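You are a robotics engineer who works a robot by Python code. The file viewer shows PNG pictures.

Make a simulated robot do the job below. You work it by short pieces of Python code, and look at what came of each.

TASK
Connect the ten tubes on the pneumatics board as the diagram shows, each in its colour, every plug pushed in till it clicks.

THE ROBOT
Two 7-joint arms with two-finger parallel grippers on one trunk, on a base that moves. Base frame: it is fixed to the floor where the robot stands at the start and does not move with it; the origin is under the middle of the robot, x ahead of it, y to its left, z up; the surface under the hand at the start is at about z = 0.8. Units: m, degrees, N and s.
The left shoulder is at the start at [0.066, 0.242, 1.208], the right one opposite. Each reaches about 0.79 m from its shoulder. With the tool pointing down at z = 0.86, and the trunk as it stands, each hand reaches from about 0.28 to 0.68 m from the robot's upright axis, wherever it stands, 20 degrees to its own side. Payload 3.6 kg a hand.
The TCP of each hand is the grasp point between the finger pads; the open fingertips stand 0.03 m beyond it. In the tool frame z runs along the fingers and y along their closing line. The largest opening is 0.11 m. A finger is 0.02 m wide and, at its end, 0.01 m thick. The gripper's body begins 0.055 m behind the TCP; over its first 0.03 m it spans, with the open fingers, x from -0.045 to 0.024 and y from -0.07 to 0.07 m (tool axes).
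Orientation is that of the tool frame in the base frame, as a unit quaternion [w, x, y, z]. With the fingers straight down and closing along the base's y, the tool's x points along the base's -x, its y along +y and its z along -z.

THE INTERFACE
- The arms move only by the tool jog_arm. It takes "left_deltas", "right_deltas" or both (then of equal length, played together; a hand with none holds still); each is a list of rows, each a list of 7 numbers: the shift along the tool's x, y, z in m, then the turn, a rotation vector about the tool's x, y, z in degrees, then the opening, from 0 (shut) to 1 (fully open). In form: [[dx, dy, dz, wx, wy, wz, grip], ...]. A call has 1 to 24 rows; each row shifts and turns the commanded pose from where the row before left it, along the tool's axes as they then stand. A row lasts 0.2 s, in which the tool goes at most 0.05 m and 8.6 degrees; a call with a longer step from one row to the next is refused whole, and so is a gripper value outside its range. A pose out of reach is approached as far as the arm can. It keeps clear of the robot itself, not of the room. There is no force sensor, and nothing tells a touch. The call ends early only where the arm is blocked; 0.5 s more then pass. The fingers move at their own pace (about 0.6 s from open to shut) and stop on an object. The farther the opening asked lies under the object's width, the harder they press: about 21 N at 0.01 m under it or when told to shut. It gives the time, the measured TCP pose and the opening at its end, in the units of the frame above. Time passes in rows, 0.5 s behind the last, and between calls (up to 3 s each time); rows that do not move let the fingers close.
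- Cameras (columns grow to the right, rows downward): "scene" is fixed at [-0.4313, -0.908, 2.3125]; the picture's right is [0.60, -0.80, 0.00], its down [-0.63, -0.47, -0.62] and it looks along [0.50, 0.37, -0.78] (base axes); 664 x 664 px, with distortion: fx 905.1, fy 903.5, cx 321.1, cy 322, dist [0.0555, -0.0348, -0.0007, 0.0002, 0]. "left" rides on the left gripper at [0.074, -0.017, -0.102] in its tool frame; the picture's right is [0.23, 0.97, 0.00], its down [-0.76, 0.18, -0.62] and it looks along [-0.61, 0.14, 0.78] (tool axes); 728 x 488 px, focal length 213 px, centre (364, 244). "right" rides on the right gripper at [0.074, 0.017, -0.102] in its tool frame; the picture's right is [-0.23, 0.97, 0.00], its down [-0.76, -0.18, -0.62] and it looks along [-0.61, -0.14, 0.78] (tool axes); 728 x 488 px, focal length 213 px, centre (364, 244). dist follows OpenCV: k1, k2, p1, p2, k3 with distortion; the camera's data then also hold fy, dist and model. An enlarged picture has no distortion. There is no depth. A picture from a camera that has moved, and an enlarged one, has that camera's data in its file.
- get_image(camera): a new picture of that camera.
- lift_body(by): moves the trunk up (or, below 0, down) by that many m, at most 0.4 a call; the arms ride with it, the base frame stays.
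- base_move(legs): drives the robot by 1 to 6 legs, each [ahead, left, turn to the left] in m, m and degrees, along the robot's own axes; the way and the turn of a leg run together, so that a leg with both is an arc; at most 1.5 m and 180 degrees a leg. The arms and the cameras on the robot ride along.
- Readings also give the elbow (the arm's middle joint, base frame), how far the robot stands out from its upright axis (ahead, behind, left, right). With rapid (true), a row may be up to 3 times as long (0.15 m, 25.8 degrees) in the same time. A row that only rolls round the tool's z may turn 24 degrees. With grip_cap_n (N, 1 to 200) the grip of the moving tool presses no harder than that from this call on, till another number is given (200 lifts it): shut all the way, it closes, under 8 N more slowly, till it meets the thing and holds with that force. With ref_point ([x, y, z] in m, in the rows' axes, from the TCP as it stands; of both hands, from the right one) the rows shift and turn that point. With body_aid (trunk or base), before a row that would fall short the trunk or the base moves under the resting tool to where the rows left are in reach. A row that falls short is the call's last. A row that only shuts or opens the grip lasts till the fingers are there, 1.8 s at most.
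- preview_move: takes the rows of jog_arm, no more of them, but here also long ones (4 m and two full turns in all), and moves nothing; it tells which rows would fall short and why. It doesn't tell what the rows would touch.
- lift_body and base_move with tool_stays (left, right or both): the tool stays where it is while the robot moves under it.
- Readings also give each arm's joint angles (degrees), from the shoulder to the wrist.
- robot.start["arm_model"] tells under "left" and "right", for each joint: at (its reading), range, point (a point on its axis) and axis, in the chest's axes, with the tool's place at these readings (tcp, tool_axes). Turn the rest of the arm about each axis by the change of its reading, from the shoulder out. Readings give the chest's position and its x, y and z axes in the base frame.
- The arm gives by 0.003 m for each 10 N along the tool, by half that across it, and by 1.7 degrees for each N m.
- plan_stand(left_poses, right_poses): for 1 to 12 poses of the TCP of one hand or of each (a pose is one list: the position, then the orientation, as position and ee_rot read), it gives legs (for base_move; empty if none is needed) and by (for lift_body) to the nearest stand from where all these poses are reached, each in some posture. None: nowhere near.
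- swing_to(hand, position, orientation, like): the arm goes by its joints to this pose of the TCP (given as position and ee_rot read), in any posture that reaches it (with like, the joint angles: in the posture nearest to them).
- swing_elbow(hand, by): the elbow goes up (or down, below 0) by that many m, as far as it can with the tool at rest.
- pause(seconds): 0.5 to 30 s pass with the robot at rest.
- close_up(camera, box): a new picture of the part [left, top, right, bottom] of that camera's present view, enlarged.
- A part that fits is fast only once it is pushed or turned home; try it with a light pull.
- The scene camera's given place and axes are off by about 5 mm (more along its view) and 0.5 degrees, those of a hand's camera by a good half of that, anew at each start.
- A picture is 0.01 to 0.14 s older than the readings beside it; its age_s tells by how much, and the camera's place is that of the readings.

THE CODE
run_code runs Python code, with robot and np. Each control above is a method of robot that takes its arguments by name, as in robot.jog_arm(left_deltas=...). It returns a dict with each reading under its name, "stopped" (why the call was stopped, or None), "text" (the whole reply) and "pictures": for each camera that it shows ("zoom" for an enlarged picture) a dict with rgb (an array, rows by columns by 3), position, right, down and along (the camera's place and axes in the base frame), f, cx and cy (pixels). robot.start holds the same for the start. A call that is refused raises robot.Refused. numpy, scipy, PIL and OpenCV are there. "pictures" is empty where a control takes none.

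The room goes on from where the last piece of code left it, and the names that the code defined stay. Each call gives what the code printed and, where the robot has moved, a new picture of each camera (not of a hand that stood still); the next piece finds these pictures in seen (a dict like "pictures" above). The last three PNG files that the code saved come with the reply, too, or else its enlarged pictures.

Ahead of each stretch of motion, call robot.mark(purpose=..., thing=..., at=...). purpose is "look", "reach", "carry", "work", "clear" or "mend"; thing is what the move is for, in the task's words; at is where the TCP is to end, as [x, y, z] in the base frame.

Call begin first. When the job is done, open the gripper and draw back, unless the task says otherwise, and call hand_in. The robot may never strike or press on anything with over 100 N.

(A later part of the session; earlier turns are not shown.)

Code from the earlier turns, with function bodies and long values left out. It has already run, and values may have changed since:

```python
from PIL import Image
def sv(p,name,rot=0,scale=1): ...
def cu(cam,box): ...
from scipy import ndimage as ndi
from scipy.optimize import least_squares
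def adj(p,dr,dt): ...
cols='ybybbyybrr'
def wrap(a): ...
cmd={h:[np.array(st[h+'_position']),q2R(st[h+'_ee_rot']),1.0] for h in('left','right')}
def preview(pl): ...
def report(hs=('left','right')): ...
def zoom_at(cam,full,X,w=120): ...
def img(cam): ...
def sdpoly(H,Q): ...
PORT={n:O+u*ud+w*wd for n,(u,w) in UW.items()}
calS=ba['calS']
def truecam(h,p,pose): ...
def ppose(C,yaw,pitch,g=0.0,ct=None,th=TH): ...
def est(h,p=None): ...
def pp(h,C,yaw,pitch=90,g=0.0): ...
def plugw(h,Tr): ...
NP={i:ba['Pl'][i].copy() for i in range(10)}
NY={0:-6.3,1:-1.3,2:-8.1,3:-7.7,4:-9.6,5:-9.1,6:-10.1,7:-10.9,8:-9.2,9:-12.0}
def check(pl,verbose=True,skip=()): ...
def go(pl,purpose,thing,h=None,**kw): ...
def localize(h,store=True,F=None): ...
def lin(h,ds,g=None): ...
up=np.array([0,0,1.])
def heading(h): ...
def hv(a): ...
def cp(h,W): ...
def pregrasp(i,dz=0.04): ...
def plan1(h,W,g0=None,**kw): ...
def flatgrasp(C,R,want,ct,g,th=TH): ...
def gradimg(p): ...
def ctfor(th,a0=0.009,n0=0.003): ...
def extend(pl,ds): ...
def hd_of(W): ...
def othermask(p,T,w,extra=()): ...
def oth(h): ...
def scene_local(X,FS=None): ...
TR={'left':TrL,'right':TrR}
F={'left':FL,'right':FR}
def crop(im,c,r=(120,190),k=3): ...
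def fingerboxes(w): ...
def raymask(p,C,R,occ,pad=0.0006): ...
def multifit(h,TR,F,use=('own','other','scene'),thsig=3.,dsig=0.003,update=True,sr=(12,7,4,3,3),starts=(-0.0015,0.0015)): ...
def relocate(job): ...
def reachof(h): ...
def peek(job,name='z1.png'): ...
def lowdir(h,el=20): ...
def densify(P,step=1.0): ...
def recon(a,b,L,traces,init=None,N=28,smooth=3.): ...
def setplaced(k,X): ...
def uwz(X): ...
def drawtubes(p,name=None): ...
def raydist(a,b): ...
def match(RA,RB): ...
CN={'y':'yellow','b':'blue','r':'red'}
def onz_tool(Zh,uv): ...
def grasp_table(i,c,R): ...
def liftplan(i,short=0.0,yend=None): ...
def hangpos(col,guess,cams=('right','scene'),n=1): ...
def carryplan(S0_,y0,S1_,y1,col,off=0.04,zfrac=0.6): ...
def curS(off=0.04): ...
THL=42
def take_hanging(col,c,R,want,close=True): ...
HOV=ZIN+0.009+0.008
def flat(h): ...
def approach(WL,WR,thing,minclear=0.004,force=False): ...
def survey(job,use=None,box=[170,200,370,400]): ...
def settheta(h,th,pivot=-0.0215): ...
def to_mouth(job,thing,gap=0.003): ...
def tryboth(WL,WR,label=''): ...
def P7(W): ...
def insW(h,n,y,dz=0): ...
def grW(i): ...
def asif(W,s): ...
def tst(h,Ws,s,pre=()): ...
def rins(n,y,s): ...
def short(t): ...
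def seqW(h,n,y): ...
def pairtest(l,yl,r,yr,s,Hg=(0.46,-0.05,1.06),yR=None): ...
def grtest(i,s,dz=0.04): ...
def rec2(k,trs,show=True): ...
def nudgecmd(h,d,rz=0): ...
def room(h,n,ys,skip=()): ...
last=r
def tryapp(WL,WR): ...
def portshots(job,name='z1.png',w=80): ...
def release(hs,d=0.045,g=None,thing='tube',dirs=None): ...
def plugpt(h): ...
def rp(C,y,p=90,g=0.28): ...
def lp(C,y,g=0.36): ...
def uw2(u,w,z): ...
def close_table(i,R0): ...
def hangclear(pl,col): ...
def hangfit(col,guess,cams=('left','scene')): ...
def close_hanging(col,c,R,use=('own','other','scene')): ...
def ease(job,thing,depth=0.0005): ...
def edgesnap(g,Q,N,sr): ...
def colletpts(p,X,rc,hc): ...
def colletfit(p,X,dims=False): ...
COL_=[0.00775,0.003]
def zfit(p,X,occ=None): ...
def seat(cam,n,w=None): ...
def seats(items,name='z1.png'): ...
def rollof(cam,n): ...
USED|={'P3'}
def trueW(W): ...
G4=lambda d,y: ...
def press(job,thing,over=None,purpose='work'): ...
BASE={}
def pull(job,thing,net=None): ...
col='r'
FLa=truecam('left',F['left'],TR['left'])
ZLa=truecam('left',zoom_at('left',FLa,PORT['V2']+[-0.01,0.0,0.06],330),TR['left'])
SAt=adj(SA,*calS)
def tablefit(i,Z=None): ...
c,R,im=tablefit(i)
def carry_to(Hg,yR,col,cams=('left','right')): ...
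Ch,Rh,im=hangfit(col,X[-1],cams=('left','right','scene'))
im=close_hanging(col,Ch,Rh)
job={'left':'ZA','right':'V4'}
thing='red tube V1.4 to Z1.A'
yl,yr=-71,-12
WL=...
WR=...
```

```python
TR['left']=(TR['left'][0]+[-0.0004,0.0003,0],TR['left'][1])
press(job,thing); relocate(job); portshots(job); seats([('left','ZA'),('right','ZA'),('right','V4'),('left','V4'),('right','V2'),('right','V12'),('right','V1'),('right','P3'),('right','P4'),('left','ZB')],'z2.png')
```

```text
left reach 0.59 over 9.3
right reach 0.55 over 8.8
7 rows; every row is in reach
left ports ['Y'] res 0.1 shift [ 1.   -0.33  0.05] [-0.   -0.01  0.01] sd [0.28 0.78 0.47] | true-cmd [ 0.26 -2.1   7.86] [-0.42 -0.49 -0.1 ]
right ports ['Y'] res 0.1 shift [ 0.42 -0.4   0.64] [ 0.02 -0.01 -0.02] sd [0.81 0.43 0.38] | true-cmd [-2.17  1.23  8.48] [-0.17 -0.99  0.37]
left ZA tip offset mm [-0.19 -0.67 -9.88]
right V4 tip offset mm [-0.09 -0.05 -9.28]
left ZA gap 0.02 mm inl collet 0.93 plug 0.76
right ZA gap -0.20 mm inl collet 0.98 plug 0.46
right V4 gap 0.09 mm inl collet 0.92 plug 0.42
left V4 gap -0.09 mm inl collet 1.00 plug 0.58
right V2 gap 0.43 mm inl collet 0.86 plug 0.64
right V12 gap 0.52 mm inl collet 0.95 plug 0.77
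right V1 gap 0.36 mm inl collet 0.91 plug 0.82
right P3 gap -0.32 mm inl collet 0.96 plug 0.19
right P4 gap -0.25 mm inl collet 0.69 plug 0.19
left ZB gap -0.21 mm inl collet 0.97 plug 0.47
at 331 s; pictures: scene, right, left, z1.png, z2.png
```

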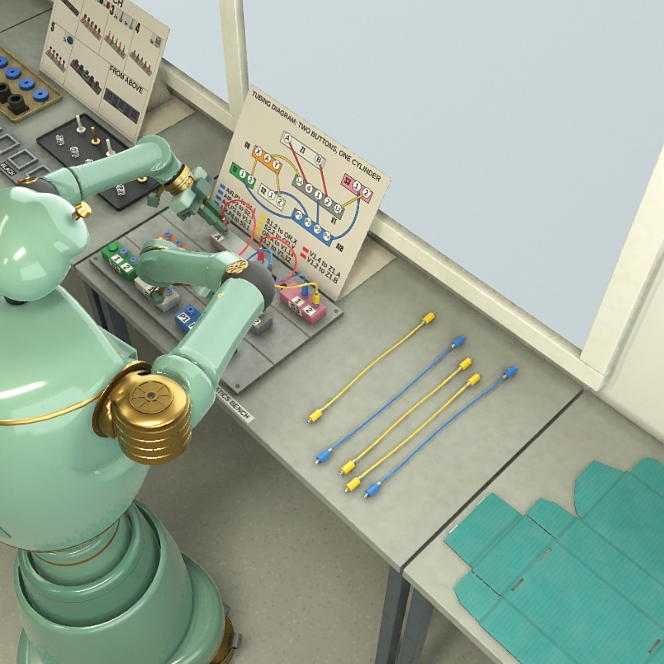

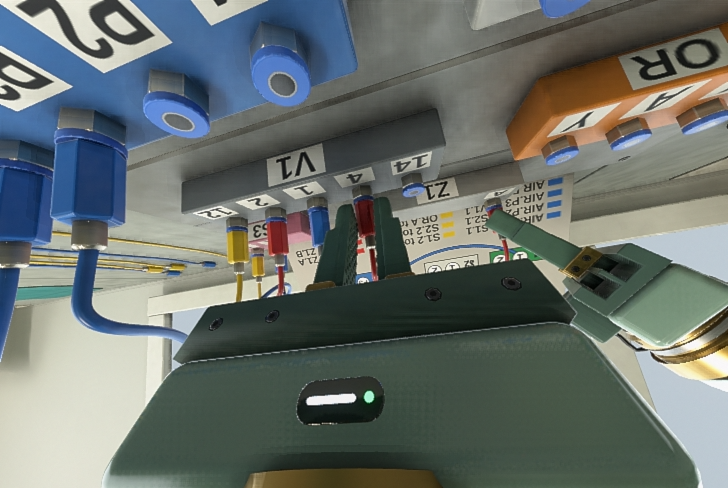

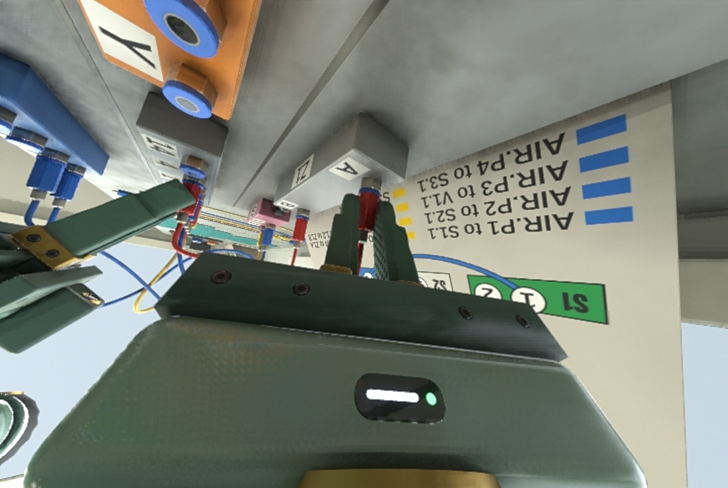

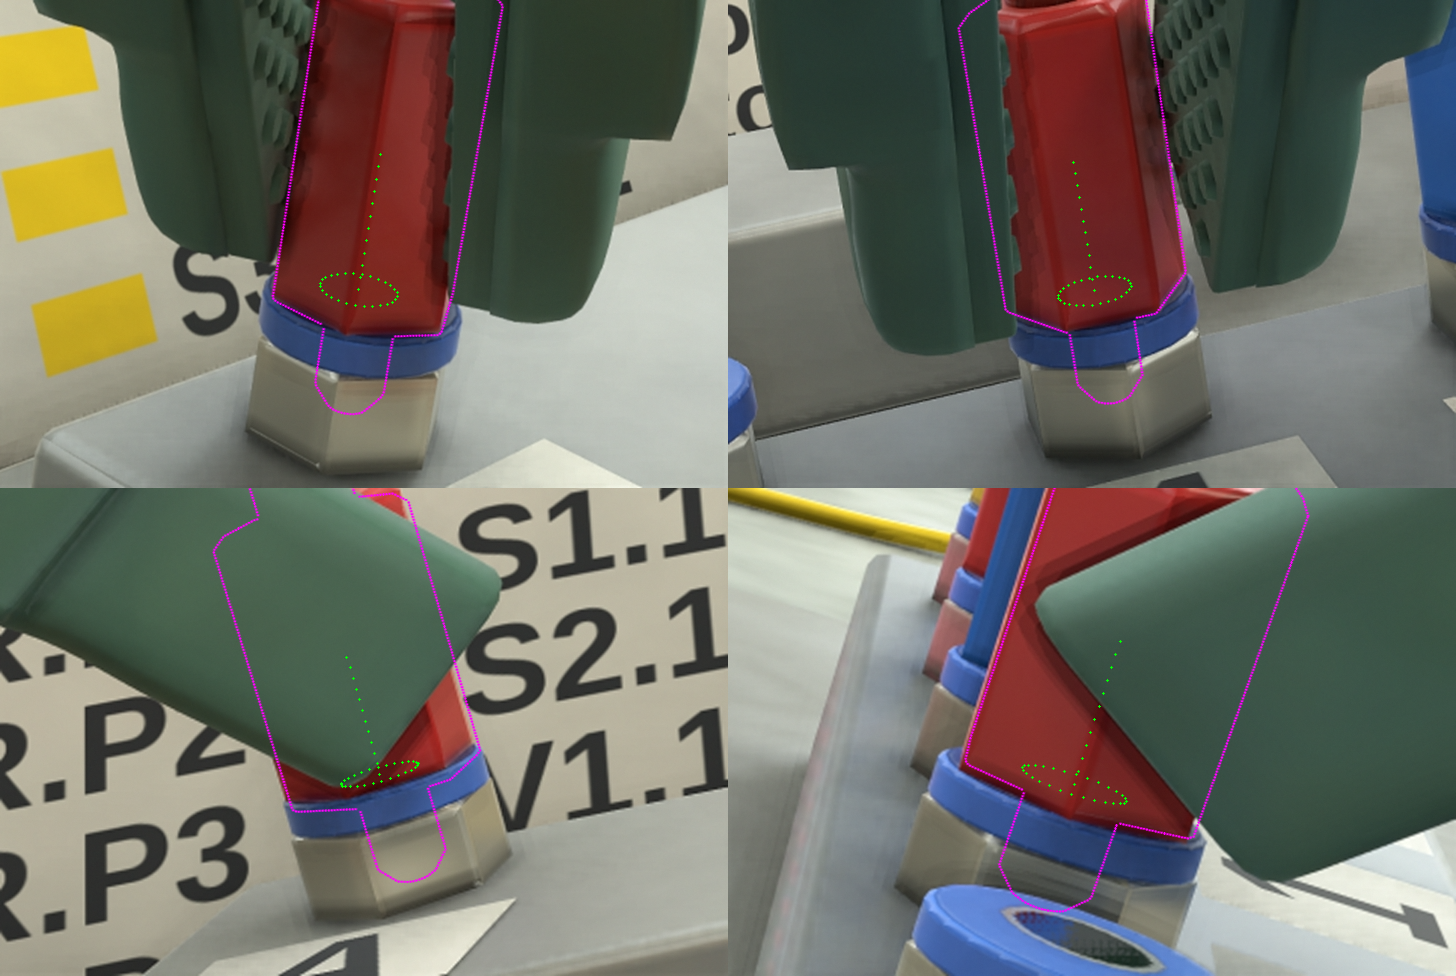

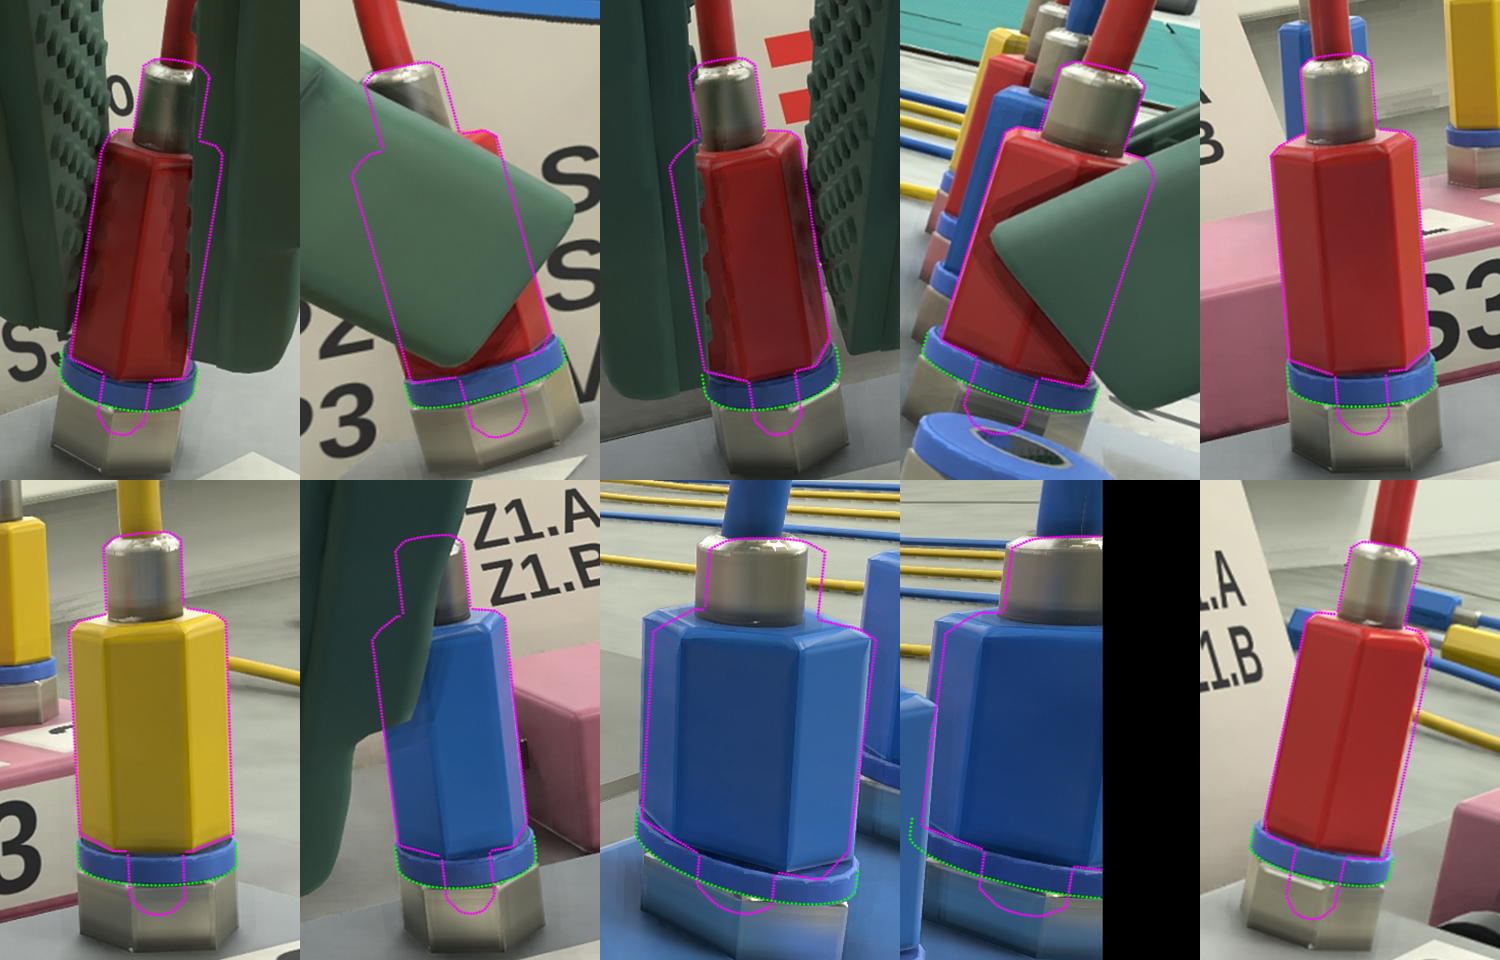

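```python
def pull(job,thing,net=None):
    """from the pressed state (TR current) to a small net pull"""
    pl={}
    for h in job:
        give=(TR[h][0]-cmd[h][0])[2]-BASE[h]; d=give+0.0008+(net or float(np.interp(reachof(h),[0.4,0.6],[0.0010,0.0017]))); f=heading(h)*0.001
        print(h,'gave %.1f, rising %.1f'%(give*1e3,d*1e3)); pl[h]=lin(h,[(up*d-f)*k for k in(.4,.8,1)])
    go(pl,'work','light pull on '+thing,quiet=True)
pull(job,thing); relocate(job); seats([('left','ZA'),('right','ZA'),('right','V4'),('left','V4'),('right','V2')]); sv(cu('scene',[150,170,350,370]),'z2.png')
```

```text
left gave 8.2, rising 10.7
right gave 8.1, rising 10.4
3 rows; every row is in reach
left ports ['Y'] res 0.0 shift [ 0.06  0.2  -0.38] [ 0.   -0.01 -0.  ] sd [0.28 0.76 0.47] | true-cmd [ 0.97 -3.32 -2.54] [ 0.14  0.06 -0.24]
right ports ['P2', 'V14', 'Y'] res 0.5 shift [ 1.38 -0.35  0.08] [0.06 0.03 0.04] sd [0.07 0.1  0.1 ] | true-cmd [ 0.21  1.25 -1.62] [-0.23  0.33  0.24]
left ZA tip offset mm [-0.23 -0.55 -9.75]
right V4 tip offset mm [ 0.38  0.08 -9.42]
left ZA gap 0.14 mm inl collet 0.97 plug 0.68
right ZA gap -0.24 mm inl collet 0.98 plug 0.43
right V4 gap 0.68 mm inl collet 0.92 plug 0.40
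left V4 gap -0.41 mm inl collet 0.98 plug 0.30
right V2 gap 0.34 mm inl collet 0.88 plug 0.46
at 332 s; pictures: scene, z1.png, z2.png
```

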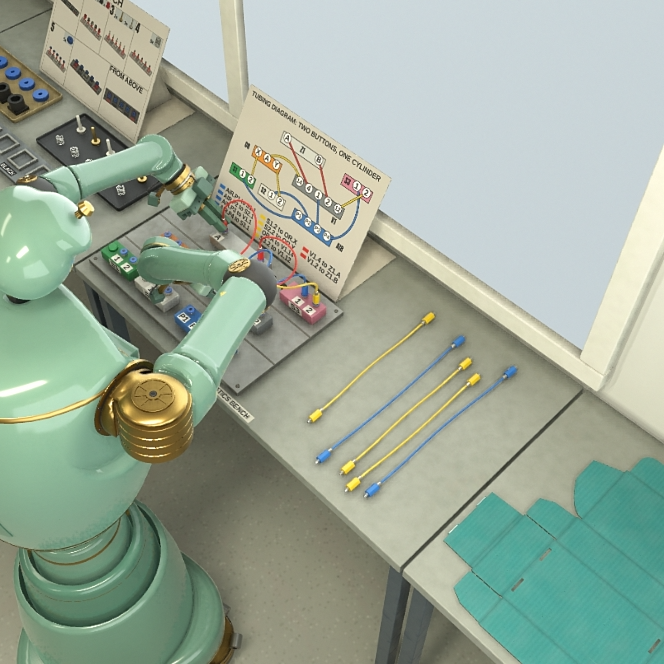

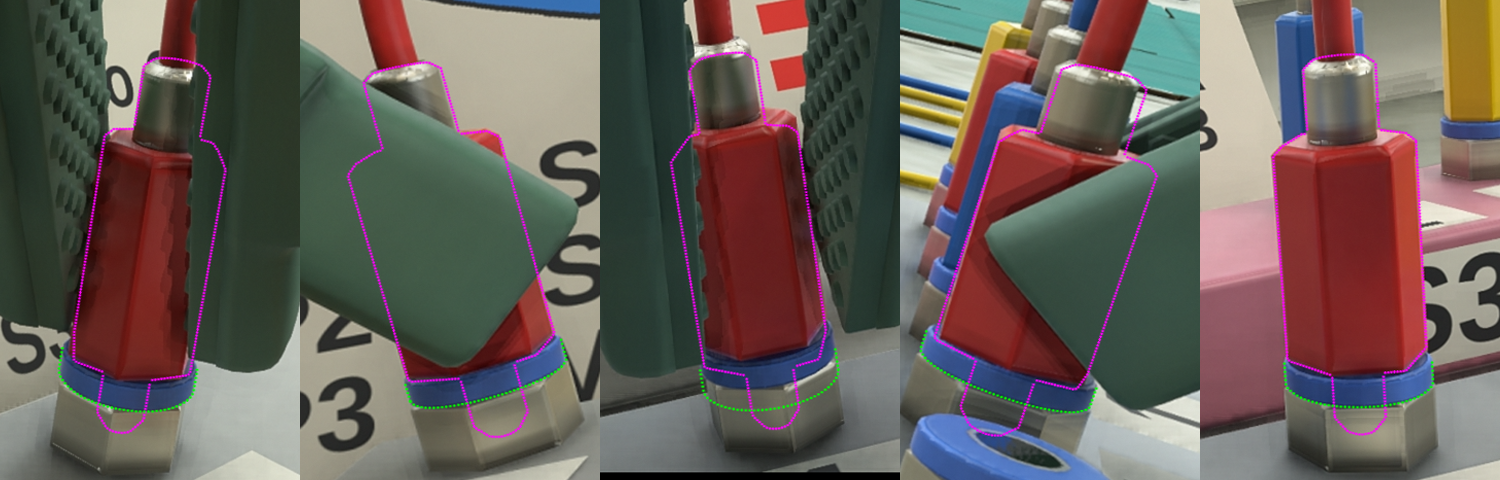

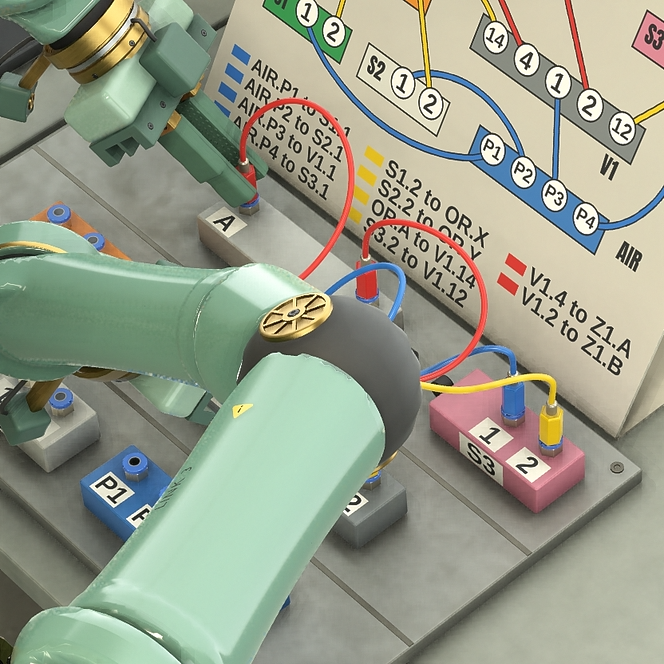

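```python
def colletfit(p,X,dims=False):
    g=gradimg(p); best=None; sc=p['f']/((X-p['position'])@p['along'])*1e-3; rgb=np.asarray(p['rgb']).astype(float); bl=ndi.gaussian_filter((rgb[...,2]-rgb[...,0])/(rgb.sum(-1)+30),1)
    for sx in(-1,0,1):
      for sy in(-1.5,-0.5,0.5,1.5):
        x=np.array([sx*sc,sy*sc,0,0])
        for sr in(max(5,sc*0.8),4,3):
            Q,N,H=colletpts(p,X,*COL_); Q=Q+x[:2]; off,good=edgesnap(g,Q,N,sr); E=(Q+off[:,None]*N)[good]
            if len(E)<10: break
            s=least_squares(lambda y:sdpoly(H,E-y),x[:2],loss='cauchy',f_scale=0.8,max_nfev=12); x=np.r_[s.x,0,0]; inl=(np.abs(s.fun)<0.8).sum()/len(Q)
        else:
            Q,N,H=colletpts(p,X,*COL_); Qi=Q+x[:2]-N*sc*0.7; inl*=np.mean(ndi.map_coordinates(bl,[Qi[:,1],Qi[:,0]],order=1,mode='nearest')>0.2)
            if best is None or inl>best[0]: best=(inl,x)
    return best
USED|=set(job.values()); release(['left','right'],g={'right':0.205},thing=thing)
relocate({}); seats([('left','ZA'),('right','ZA'),('right','V4'),('left','V4'),('right','V2'),('right','V12'),('right','V1'),('left','ZB'),('right','P3'),('right','P4')]); sv(cu('scene',[150,170,350,370]),'z2.png')
```

```text
4 rows; every row is in reach
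left ports ['X', 'ORA', 'Y', 'V14'] res 0.4 shift [ 0.47 -0.57 -0.18] [-0.03 -0.01 -0.05] sd [0.11 0.26 0.29] | true-cmd [ 2.51 -0.56  1.01] [ 0.11  0.15 -0.21]
right ports ['P1', 'S2.2', 'P2', 'S2.1', 'V14', 'Y'] res 0.5 shift [ 0.87 -0.61  0.1 ] [0.01 0.11 0.06] sd [0.07 0.06 0.06] | true-cmd [1.18 0.89 0.8 ] [0.19 0.01 0.3 ]
left ZA gap 0.31 mm inl collet 0.96 plug 0.43
right ZA gap 0.13 mm inl collet 0.90 plug 0.59
right V4 gap 0.27 mm inl collet 0.95 plug 0.47
left V4 gap 0.26 mm inl collet 0.94 plug 0.29
right V2 gap 0.31 mm inl collet 0.93 plug 0.60
right V12 gap 0.39 mm inl collet 0.86 plug 0.81
right V1 gap 0.42 mm inl collet 0.69 plug 1.00
left ZB gap 0.17 mm inl collet 0.93 plug 0.50
right P3 gap -0.97 mm inl collet 0.97 plug 0.26
right P4 gap 0.20 mm inl collet 0.92 plug 0.40
at 333 s; pictures: scene, right, left, z1.png, z2.png
```

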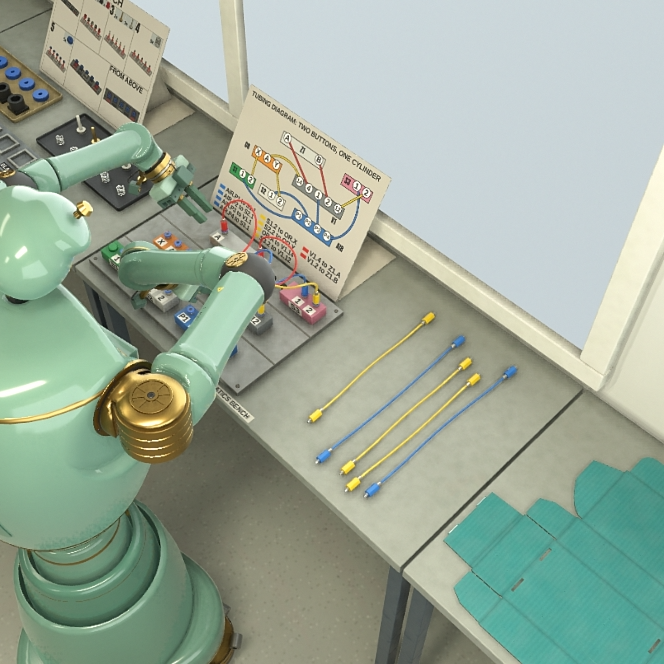

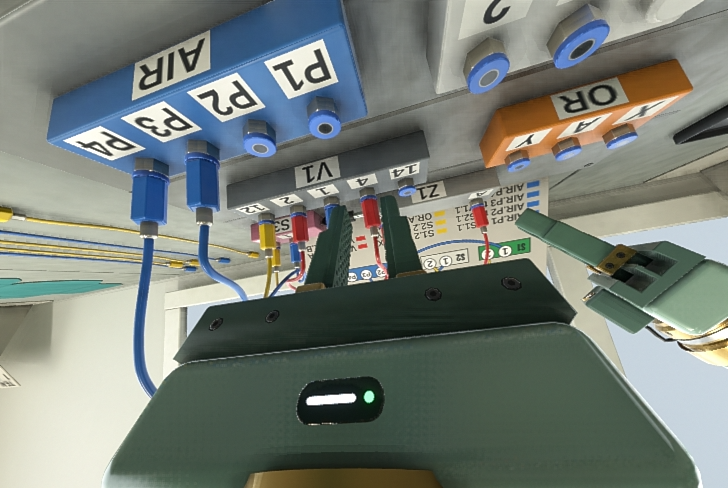

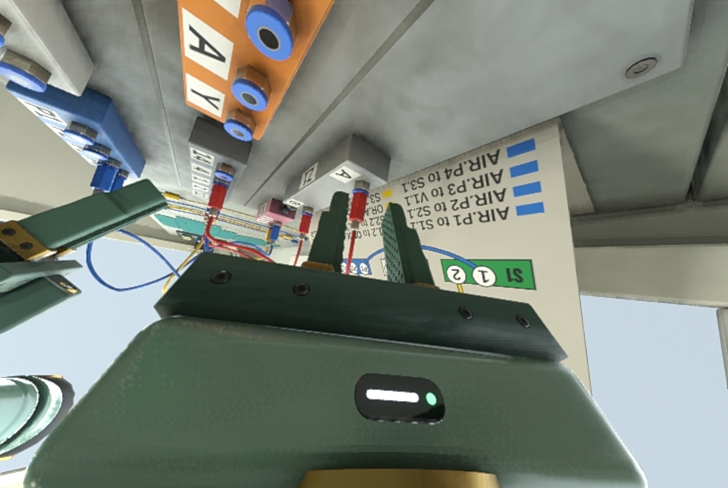

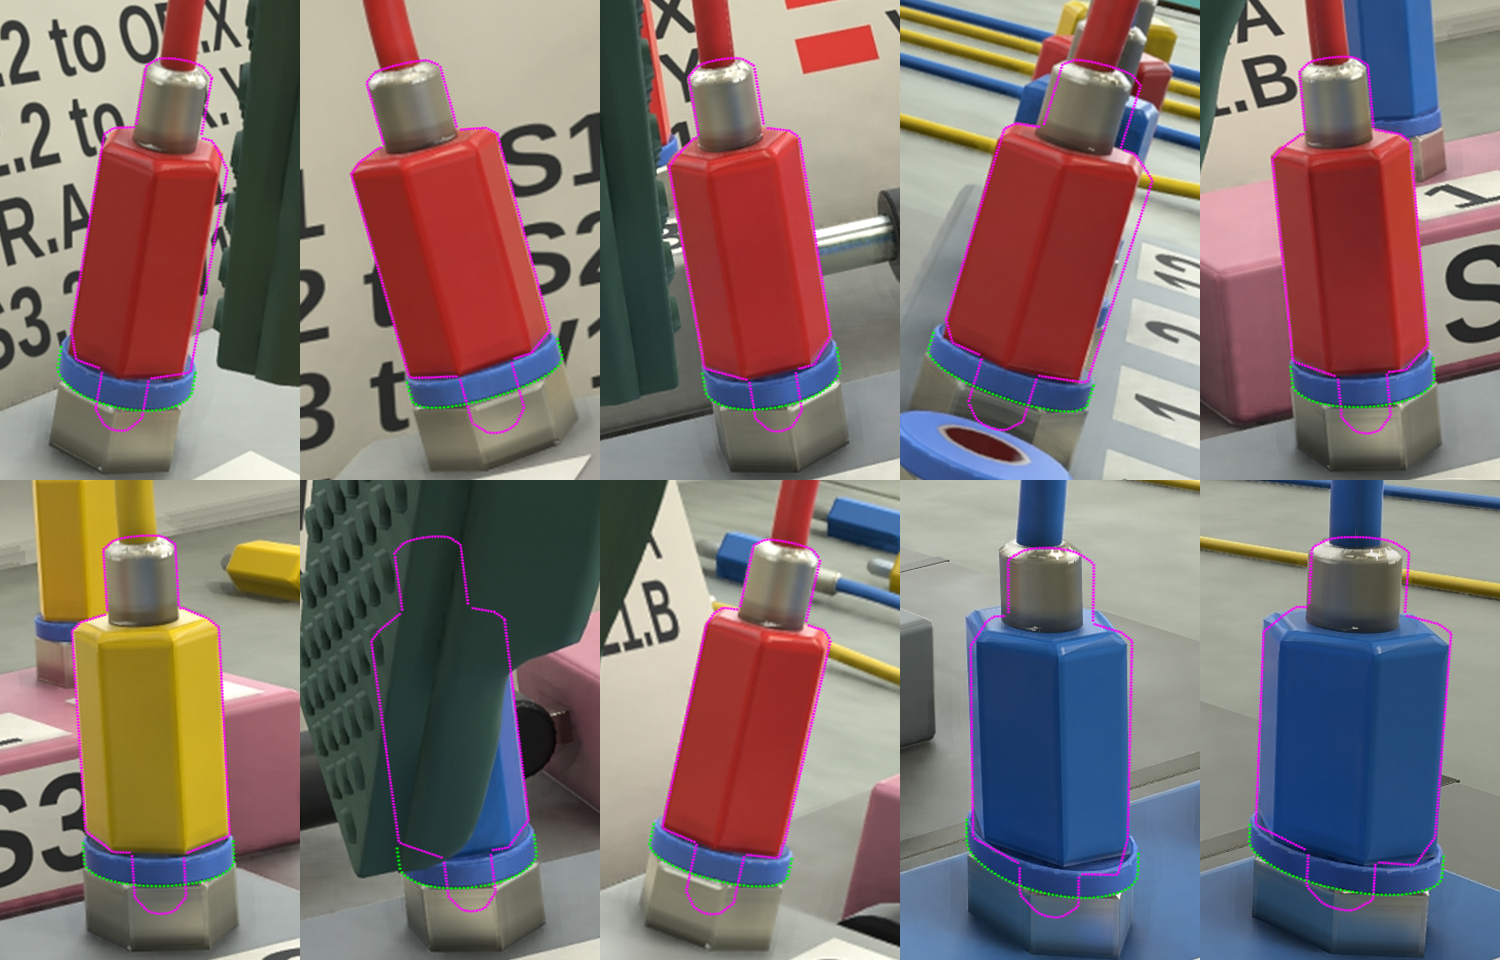

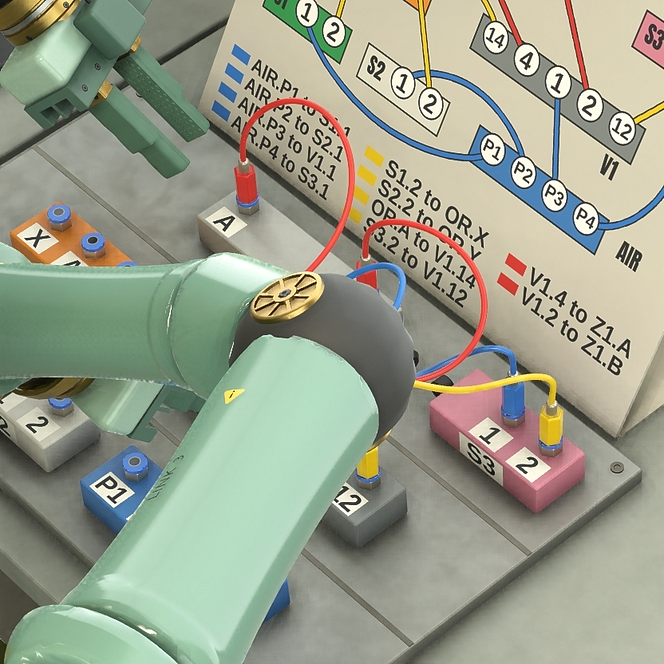

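```python
setplaced('R1',np.array([uw2(*q) for q in[(-126,200,34),(-124,202,75),(-100,210,110),(-60,205,110),(-25,180,80),(-8,140,62),(-3,107,57),(-2,100,34)]]))
print(plugpt('right'),plugpt('left'))
i=2; col='y'; Hg=np.array([0.44,0.085,1.065])
WR=[rp([0.425,0.002,0.98],-10,87),rp([0.40,-0.08,1.05],-9,68),rp([0.37,-0.22,1.01],-8,32),pregrasp(i,0.045)]
WL=[lp([0.555,0.15,0.95],-71),lp([0.49,0.16,1.04],-70),lp(Hg-0.06*hv(-70)+0.008*up,-70)]
pr=plan1('right',WR); pl={'right':pr,'left':plan1('left',WL,n=len(pr))}
o=check(pl); preview(extend(pl,[-0.03*up,-0.017*up]))
```

```text
[ 0.4365 -0.0038  0.8819] [0.5814 0.1359 0.8808]
 hand-hand [142, 145, 156, 181, 211, 235, 256, 280, 307, 328, 353, 379, 399, 422, 442, 450]
  left tubes 33 39 46 54 64 75 88 101 116 131 146 160 174 187 196 200
  left wrist dist 0.388..0.570
  right tubes 35 54 79 68 54 51 48 42 50 69 80 74 81 99 115 121
  right wrist dist 0.410..0.553
18 rows; right hand would fall short: row 15 (row 15: joint 5 at its end (1 is at the shoulder); short by 0.005 m and 1.0 degrees; another posture of the arm reaches the last pose; with body_aid the robot looks for a place from which the rows are in reach)
at 333 s; pictures: scene
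```

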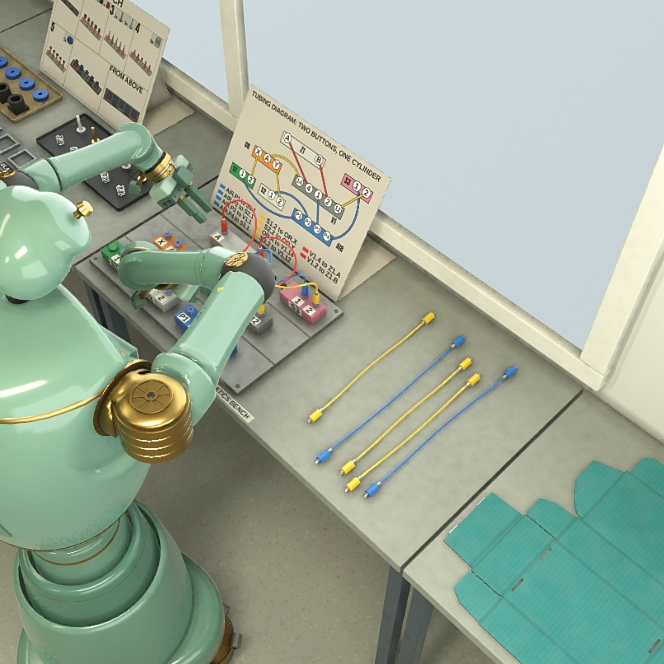

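```python
for p3,pend,dz in((40,6,0.045),(40,0,0.035),(45,10,0.045)):
    WR=[rp([0.425,0.002,0.98],-10,87),rp([0.40,-0.08,1.05],-9,72),rp([0.365,-0.22,1.0],-8,p3),cp('right',ppose(NP[i]+dz*up,NY[i],pend,0.28))]
    pr=plan1('right',WR); pl={'right':pr,'left':plan1('left',WL,n=len(pr))}
    o=check(pl,verbose=False); print(p3,pend,dz,round(min(x[2][0] for x in o),3))
    tail=plan1('right',[pregrasp(i,0)],speed=0.45) if False else [pregrasp(i,0.015),pregrasp(i,0)]
    preview({'right':pr+tail,'left':pl['left']+[pl['left'][-1]]*2})
```

```text
40 6 0.045 0.036
17 rows; every row is in reach
40 0 0.035 0.036
18 rows; every row is in reach
45 10 0.045 0.036
17 rows; every row is in reach
at 333 s; pictures: scene
```

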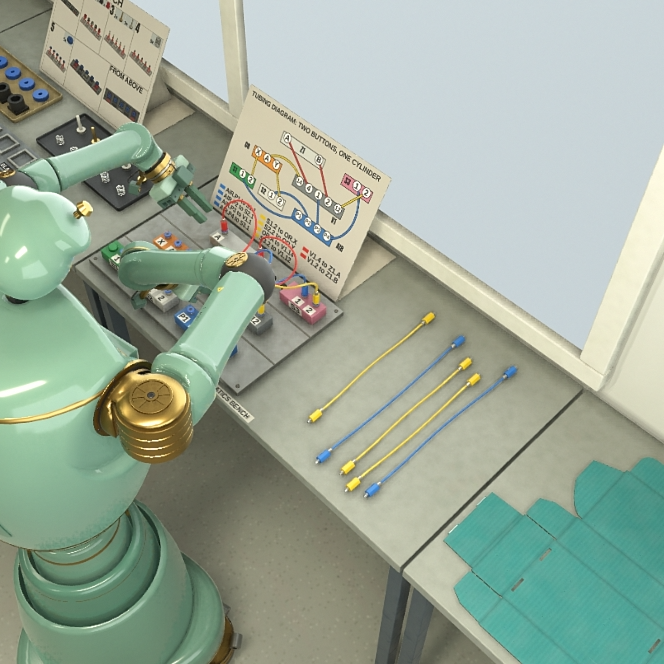

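```python
WR=[rp([0.425,0.002,0.98],-10,87),rp([0.40,-0.08,1.05],-9,72),rp([0.365,-0.22,1.0],-8,40),pregrasp(i,0.035)]
pr=plan1('right',WR); pl={'right':pr,'left':plan1('left',WL,n=len(pr))}
def arrive(pl,i,at,w=330,box=[150,195,330,375]):
    global c,R,ZLa,SAt,FLa
    go(pl,'reach',CN[cols[i]]+' tube, near plug')
    TR['left'],F['left']=localize('left'); F['right']=img('right'); TR['right']=est('right',F['right'])
    c,R,im=tablefit(i); Image.fromarray(im).save('z1.png')
    FLa=truecam('left',F['left'],TR['left'])
    ZLa=truecam('left',zoom_at('left',FLa,at,w),TR['left']); sv(ZLa,'z2.png')
    SA=cu('scene',box); SAt=adj(SA,*calS); sv(SA,'z3.png')
arrive(pl,i,PORT['V14']+[0.04,0.02,0.06])
```

```text
16 rows; every row is in reach
t 337.0 rows 16
right P [ 0.3608 -0.3419  0.8603] meas-cmd mm [-1.7   3.   -1.39] rot [-0.04  0.05  0.15] w 0.0305 q [  76   33  -96   58  164 -138   86]
left P [0.4141 0.157  1.0942] meas-cmd mm [-0.43  0.12  1.91] rot [ 0.04 -0.04 -0.36] w 0.0401 q [ 83  67 -66 111 129 -76  -9]
left ports ['ORA', 'Y', 'S2.2', 'P1', 'V14', 'P2'] res 0.3 shift [ 0.54  0.1  -0.32] [ 0.   -0.01  0.07] sd [0.38 0.28 0.25] | true-cmd [ 0.01 -0.67  2.47] [ 0.1  -0.09 -0.26]
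plug [ 0.3443 -0.3414  0.807 ] was [ 0.3441 -0.3415  0.8062] yaw -8.2 inl 0.89 sd z 0.27
at 337 s; pictures: scene, right, left, z1.png, z2.png, z3.png
```

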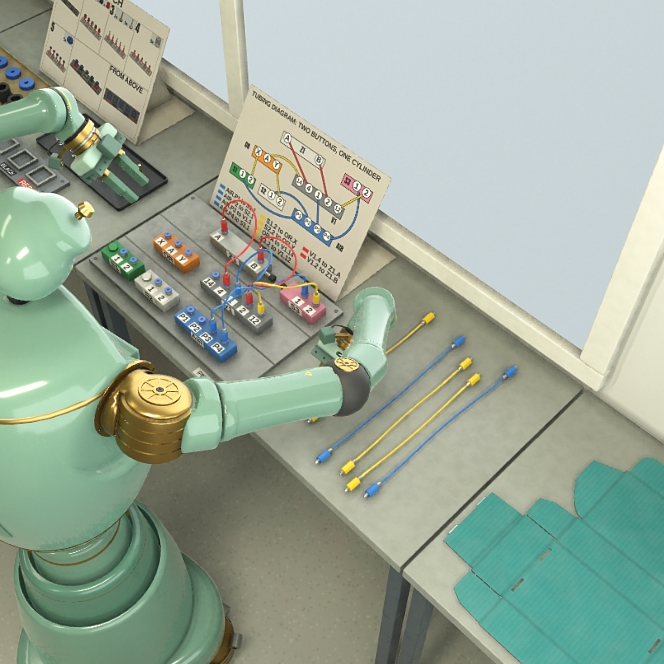

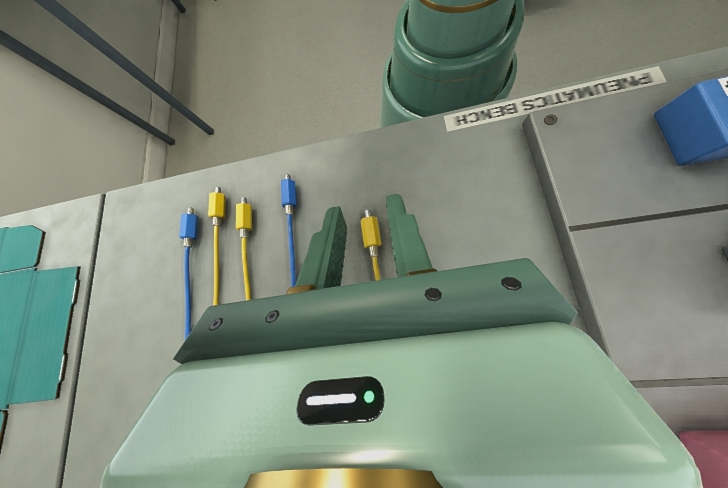

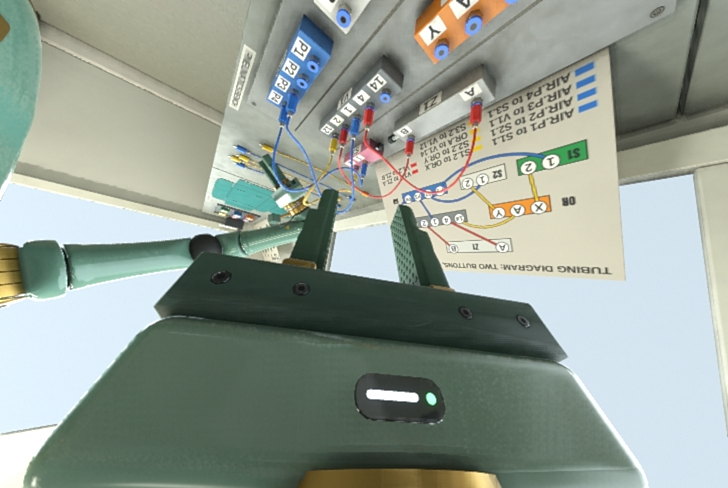

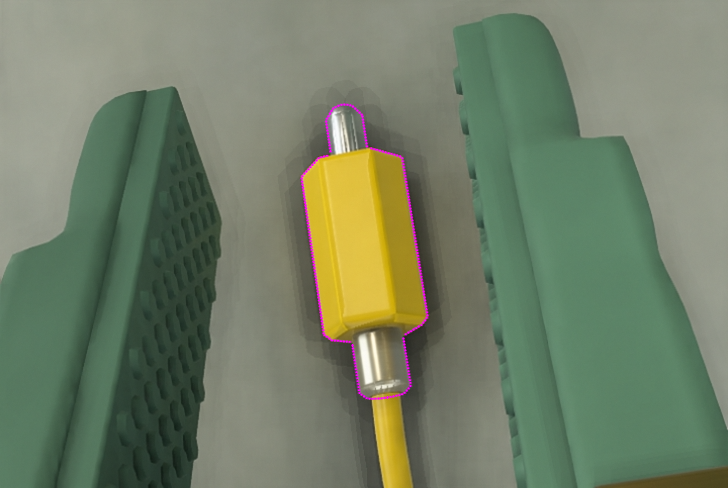

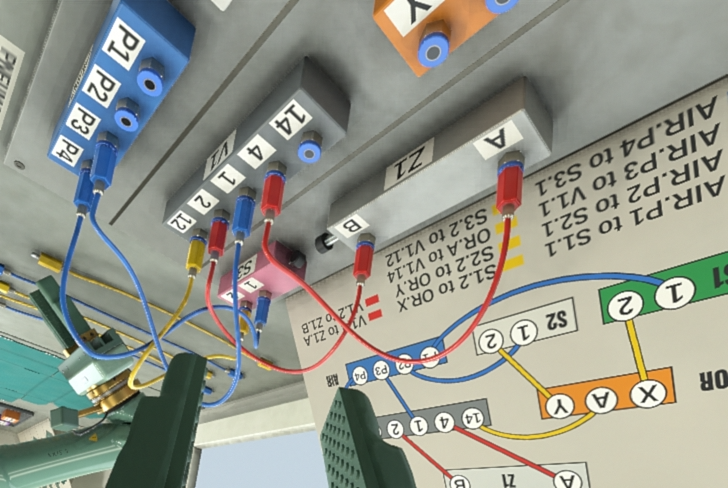

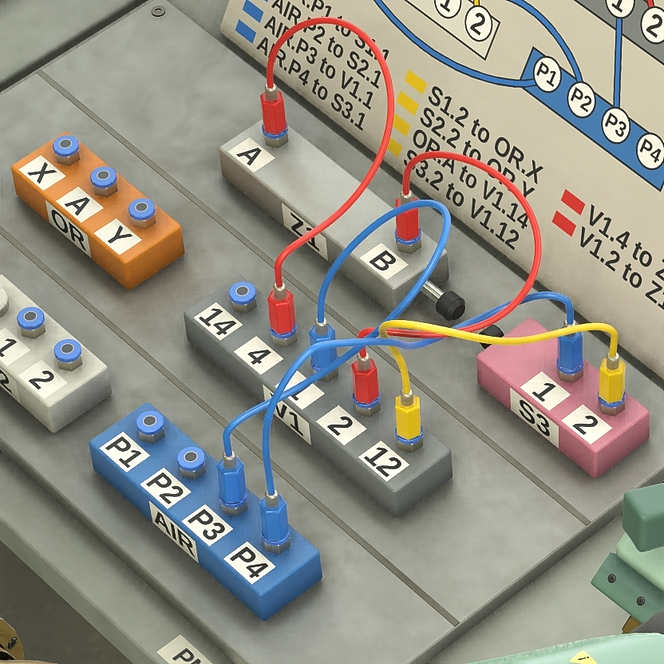

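```python
rec2('R1',[(SAt,[(271,85),(272,55),(290,30),(325,19),(360,32),(382,65),(390,110),(382,155),(360,195),(325,222),(295,243),(279,262),(279,283)]),
 (ZLa,[(508,215),(500,265),(482,310),(455,345),(420,361),(385,355),(350,330),(315,295),(285,270),(268,250),(266,235),(268,217)])])
def pick(i,c,R):
    # aim between the height that the camera gives and the one that the usual offset gives
    dz=0.5*((TR['right'][0]-cmd['right'][0])[2]-0.0015)+0.5*(0.8063-c[2]); print('aim %.1f mm'%(dz*1e3))
    grasp_table(i,c+dz*up,R); assert 0.0115<last['right_width']<0.015
    pl,Sx,ye=liftplan(i); o=check(pl); go(pl,'carry',CN[cols[i]]+' tube')
pick(i,c,R)
```

```text
cost 37.2
R1 matched length 0.285
[[-126, 200, 34], [-124, 202, 55], [-118, 205, 75], [-105, 211, 91], [-89, 216, 104], [-68, 221, 107], [-48, 220, 104], [-29, 211, 98], [-15, 200, 87], [-6, 185, 75], [0, 167, 65], [0, 146, 61], [-1, 125, 60], [-2, 104, 55], [-2, 100, 34]]
aim -1.6 mm
2 rows; every row is in reach
open: c [-2.89  1.91 28.39] theta 40.0 side 0.3 roll 1.1 inl 0.88 fingertip below axis 6.5 mm by picture, 5.4 by readings
width 0.0137 lowered 0
 hand-hand [459, 445, 439, 435, 434, 434, 435, 437, 440, 446, 455, 461, 463, 464, 466, 469, 471, 474, 477, 477, 477]
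  right tubes 126 120 120 120 122 126 133 139 146 156 172 159 152 148 151 154 155 156 158 159 160
  right wrist dist 0.463..0.558
21 rows; every row is in reach
t 343.0 rows 21
right P [ 0.6528 -0.3827  1.0871] meas-cmd mm [ 2.74  4.25 -0.29] rot [-0.18  0.02  0.41] w 0.0137 q [ 87  35 -64  66  75 -85  61]
at 343 s; pictures: scene, right, z1.png
```

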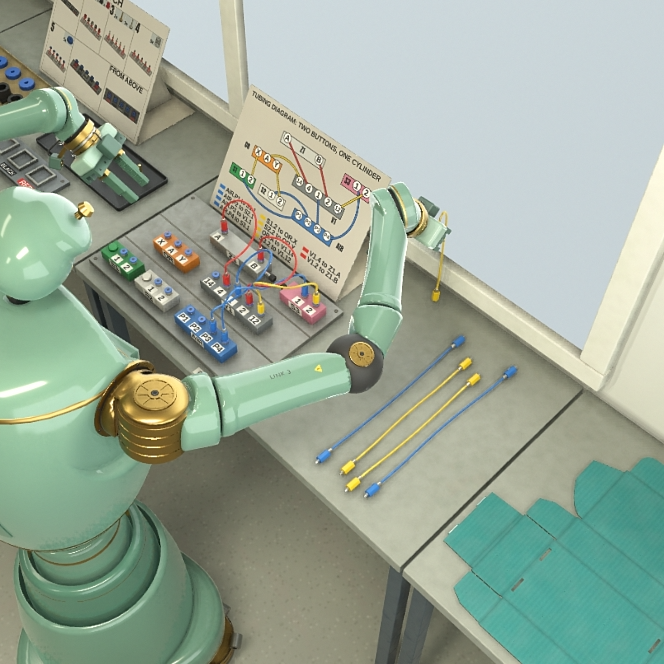

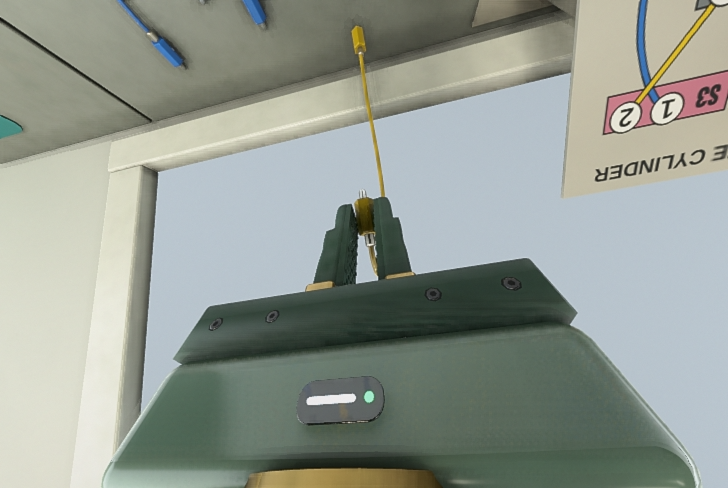

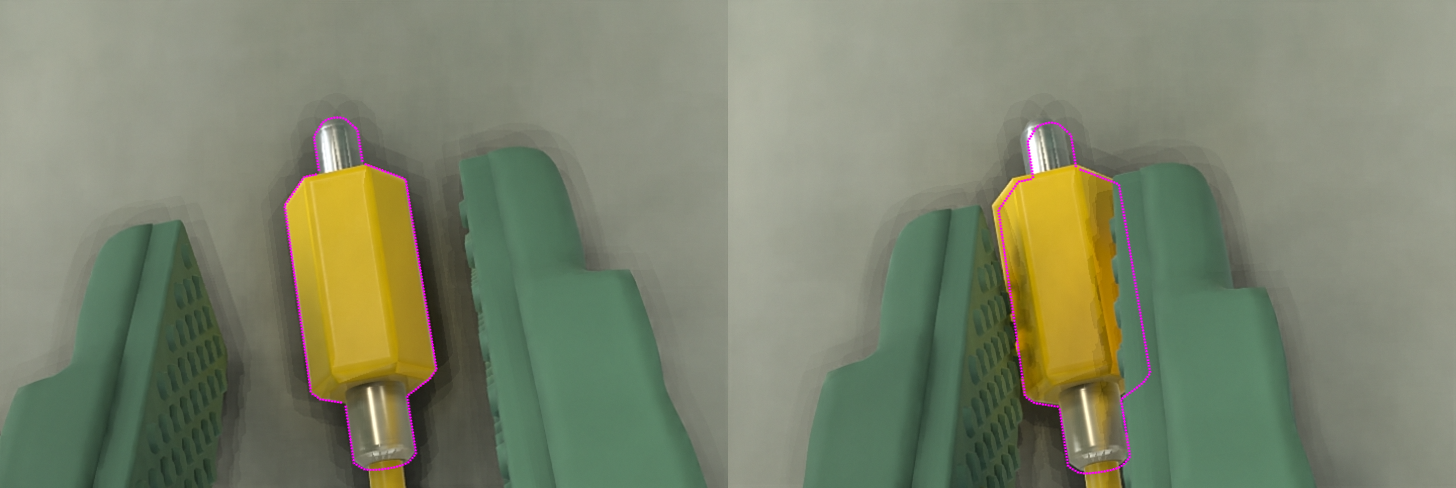

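```python
carry_to(Hg,72,col)
X=hangpos(col,Hg,cams=('left','right'),n=3); sv(cu('left',[300,150,460,257]),'z1.png')
```

```text
n 23 hanging plug clearance [159, 157, 149, 136, 118, 95, 70, 62, 76, 104, 97, 76, 62, 60, 71, 87, 108, 130, 147, 156, 163, 165, 165]
 hand-hand [478, 477, 475, 471, 466, 455, 442, 431, 418, 406, 386, 363, 338, 312, 287, 262, 238, 217, 202, 190, 180, 177, 177]
  right tubes 160 161 162 165 174 189 212 240 265 289 301 307 309 309 309 313 319 327 335 342 347 349 349
  right wrist dist 0.497..0.534
23 rows; every row is in reach
t 349.2 rows 23
right P [0.4205 0.0292 1.3335] meas-cmd mm [-0.75  3.04 -1.39] rot [0.04 0.2  0.32] w 0.0137 q [ 111    2  -53   72  125 -109   38]
[0.4313 0.0927 1.0667] 4.4
[0.4285 0.0878 1.0665] 0.9
[0.4285 0.0878 1.0665] 0.9
at 351 s; pictures: scene, right, z1.png
```

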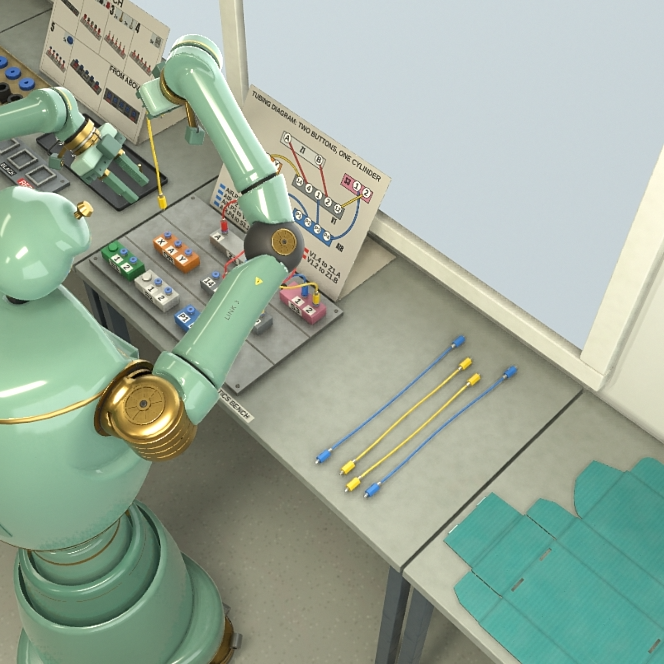

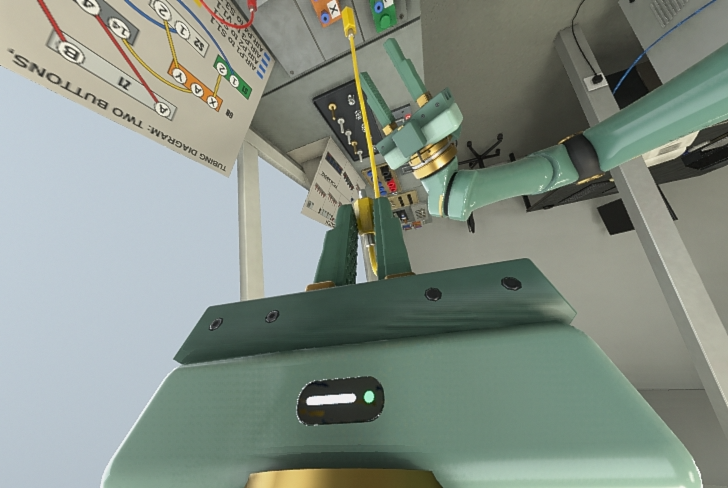

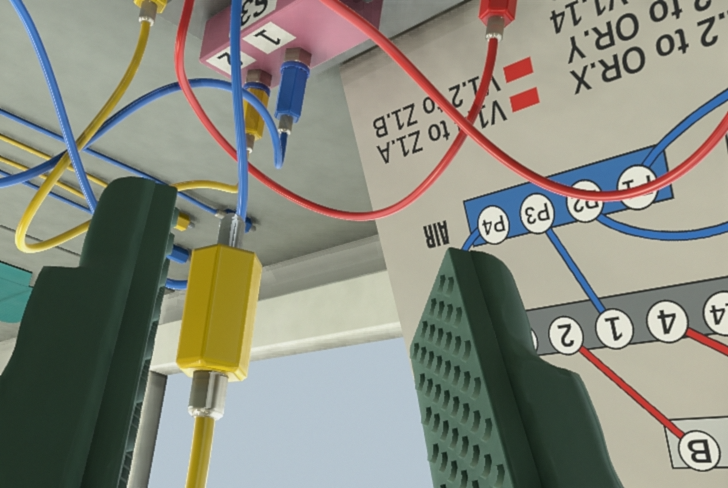

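```python
def measure_hang(col,X0,cams=('left','right','scene'),want=-70):
    global Ch,Rh
    for h in cmd: F[h]=img(h); TR[h]=est(h,F[h])
    X=hangpos(col,X0,cams=cams[:2],n=2)
    Ch,Rh,im=hangfit(col,X[-1],cams=cams); Image.fromarray(im).save('z1.png')
    d=Ch-plugw('right',TR['right'])[0]; hd=heading('right')
    print('grasp heading %.0f'%flatgrasp(Ch,Rh,want,ctfor(THL),0.33,THL)[1],'set %.0f deg left, offset %.0f mm'%(wrap(np.degrees(np.arctan2(d[1],d[0])-np.arctan2(hd[1],hd[0]))),np.hypot(*d[:2])*1e3))
measure_hang(col,X[-1])
```

```text
[0.4282 0.0873 1.0667] 0.7
[0.4282 0.0874 1.0667] 0.6
hang [0.4288 0.0882 1.0682] axis [-0.0189 -0.023  -0.9996] ray misses [0.7 0.7 0.1] inl 0.68 corner heading 10
grasp heading -49 set 14 deg left, offset 39 mm
at 351 s; pictures: z1.png
```

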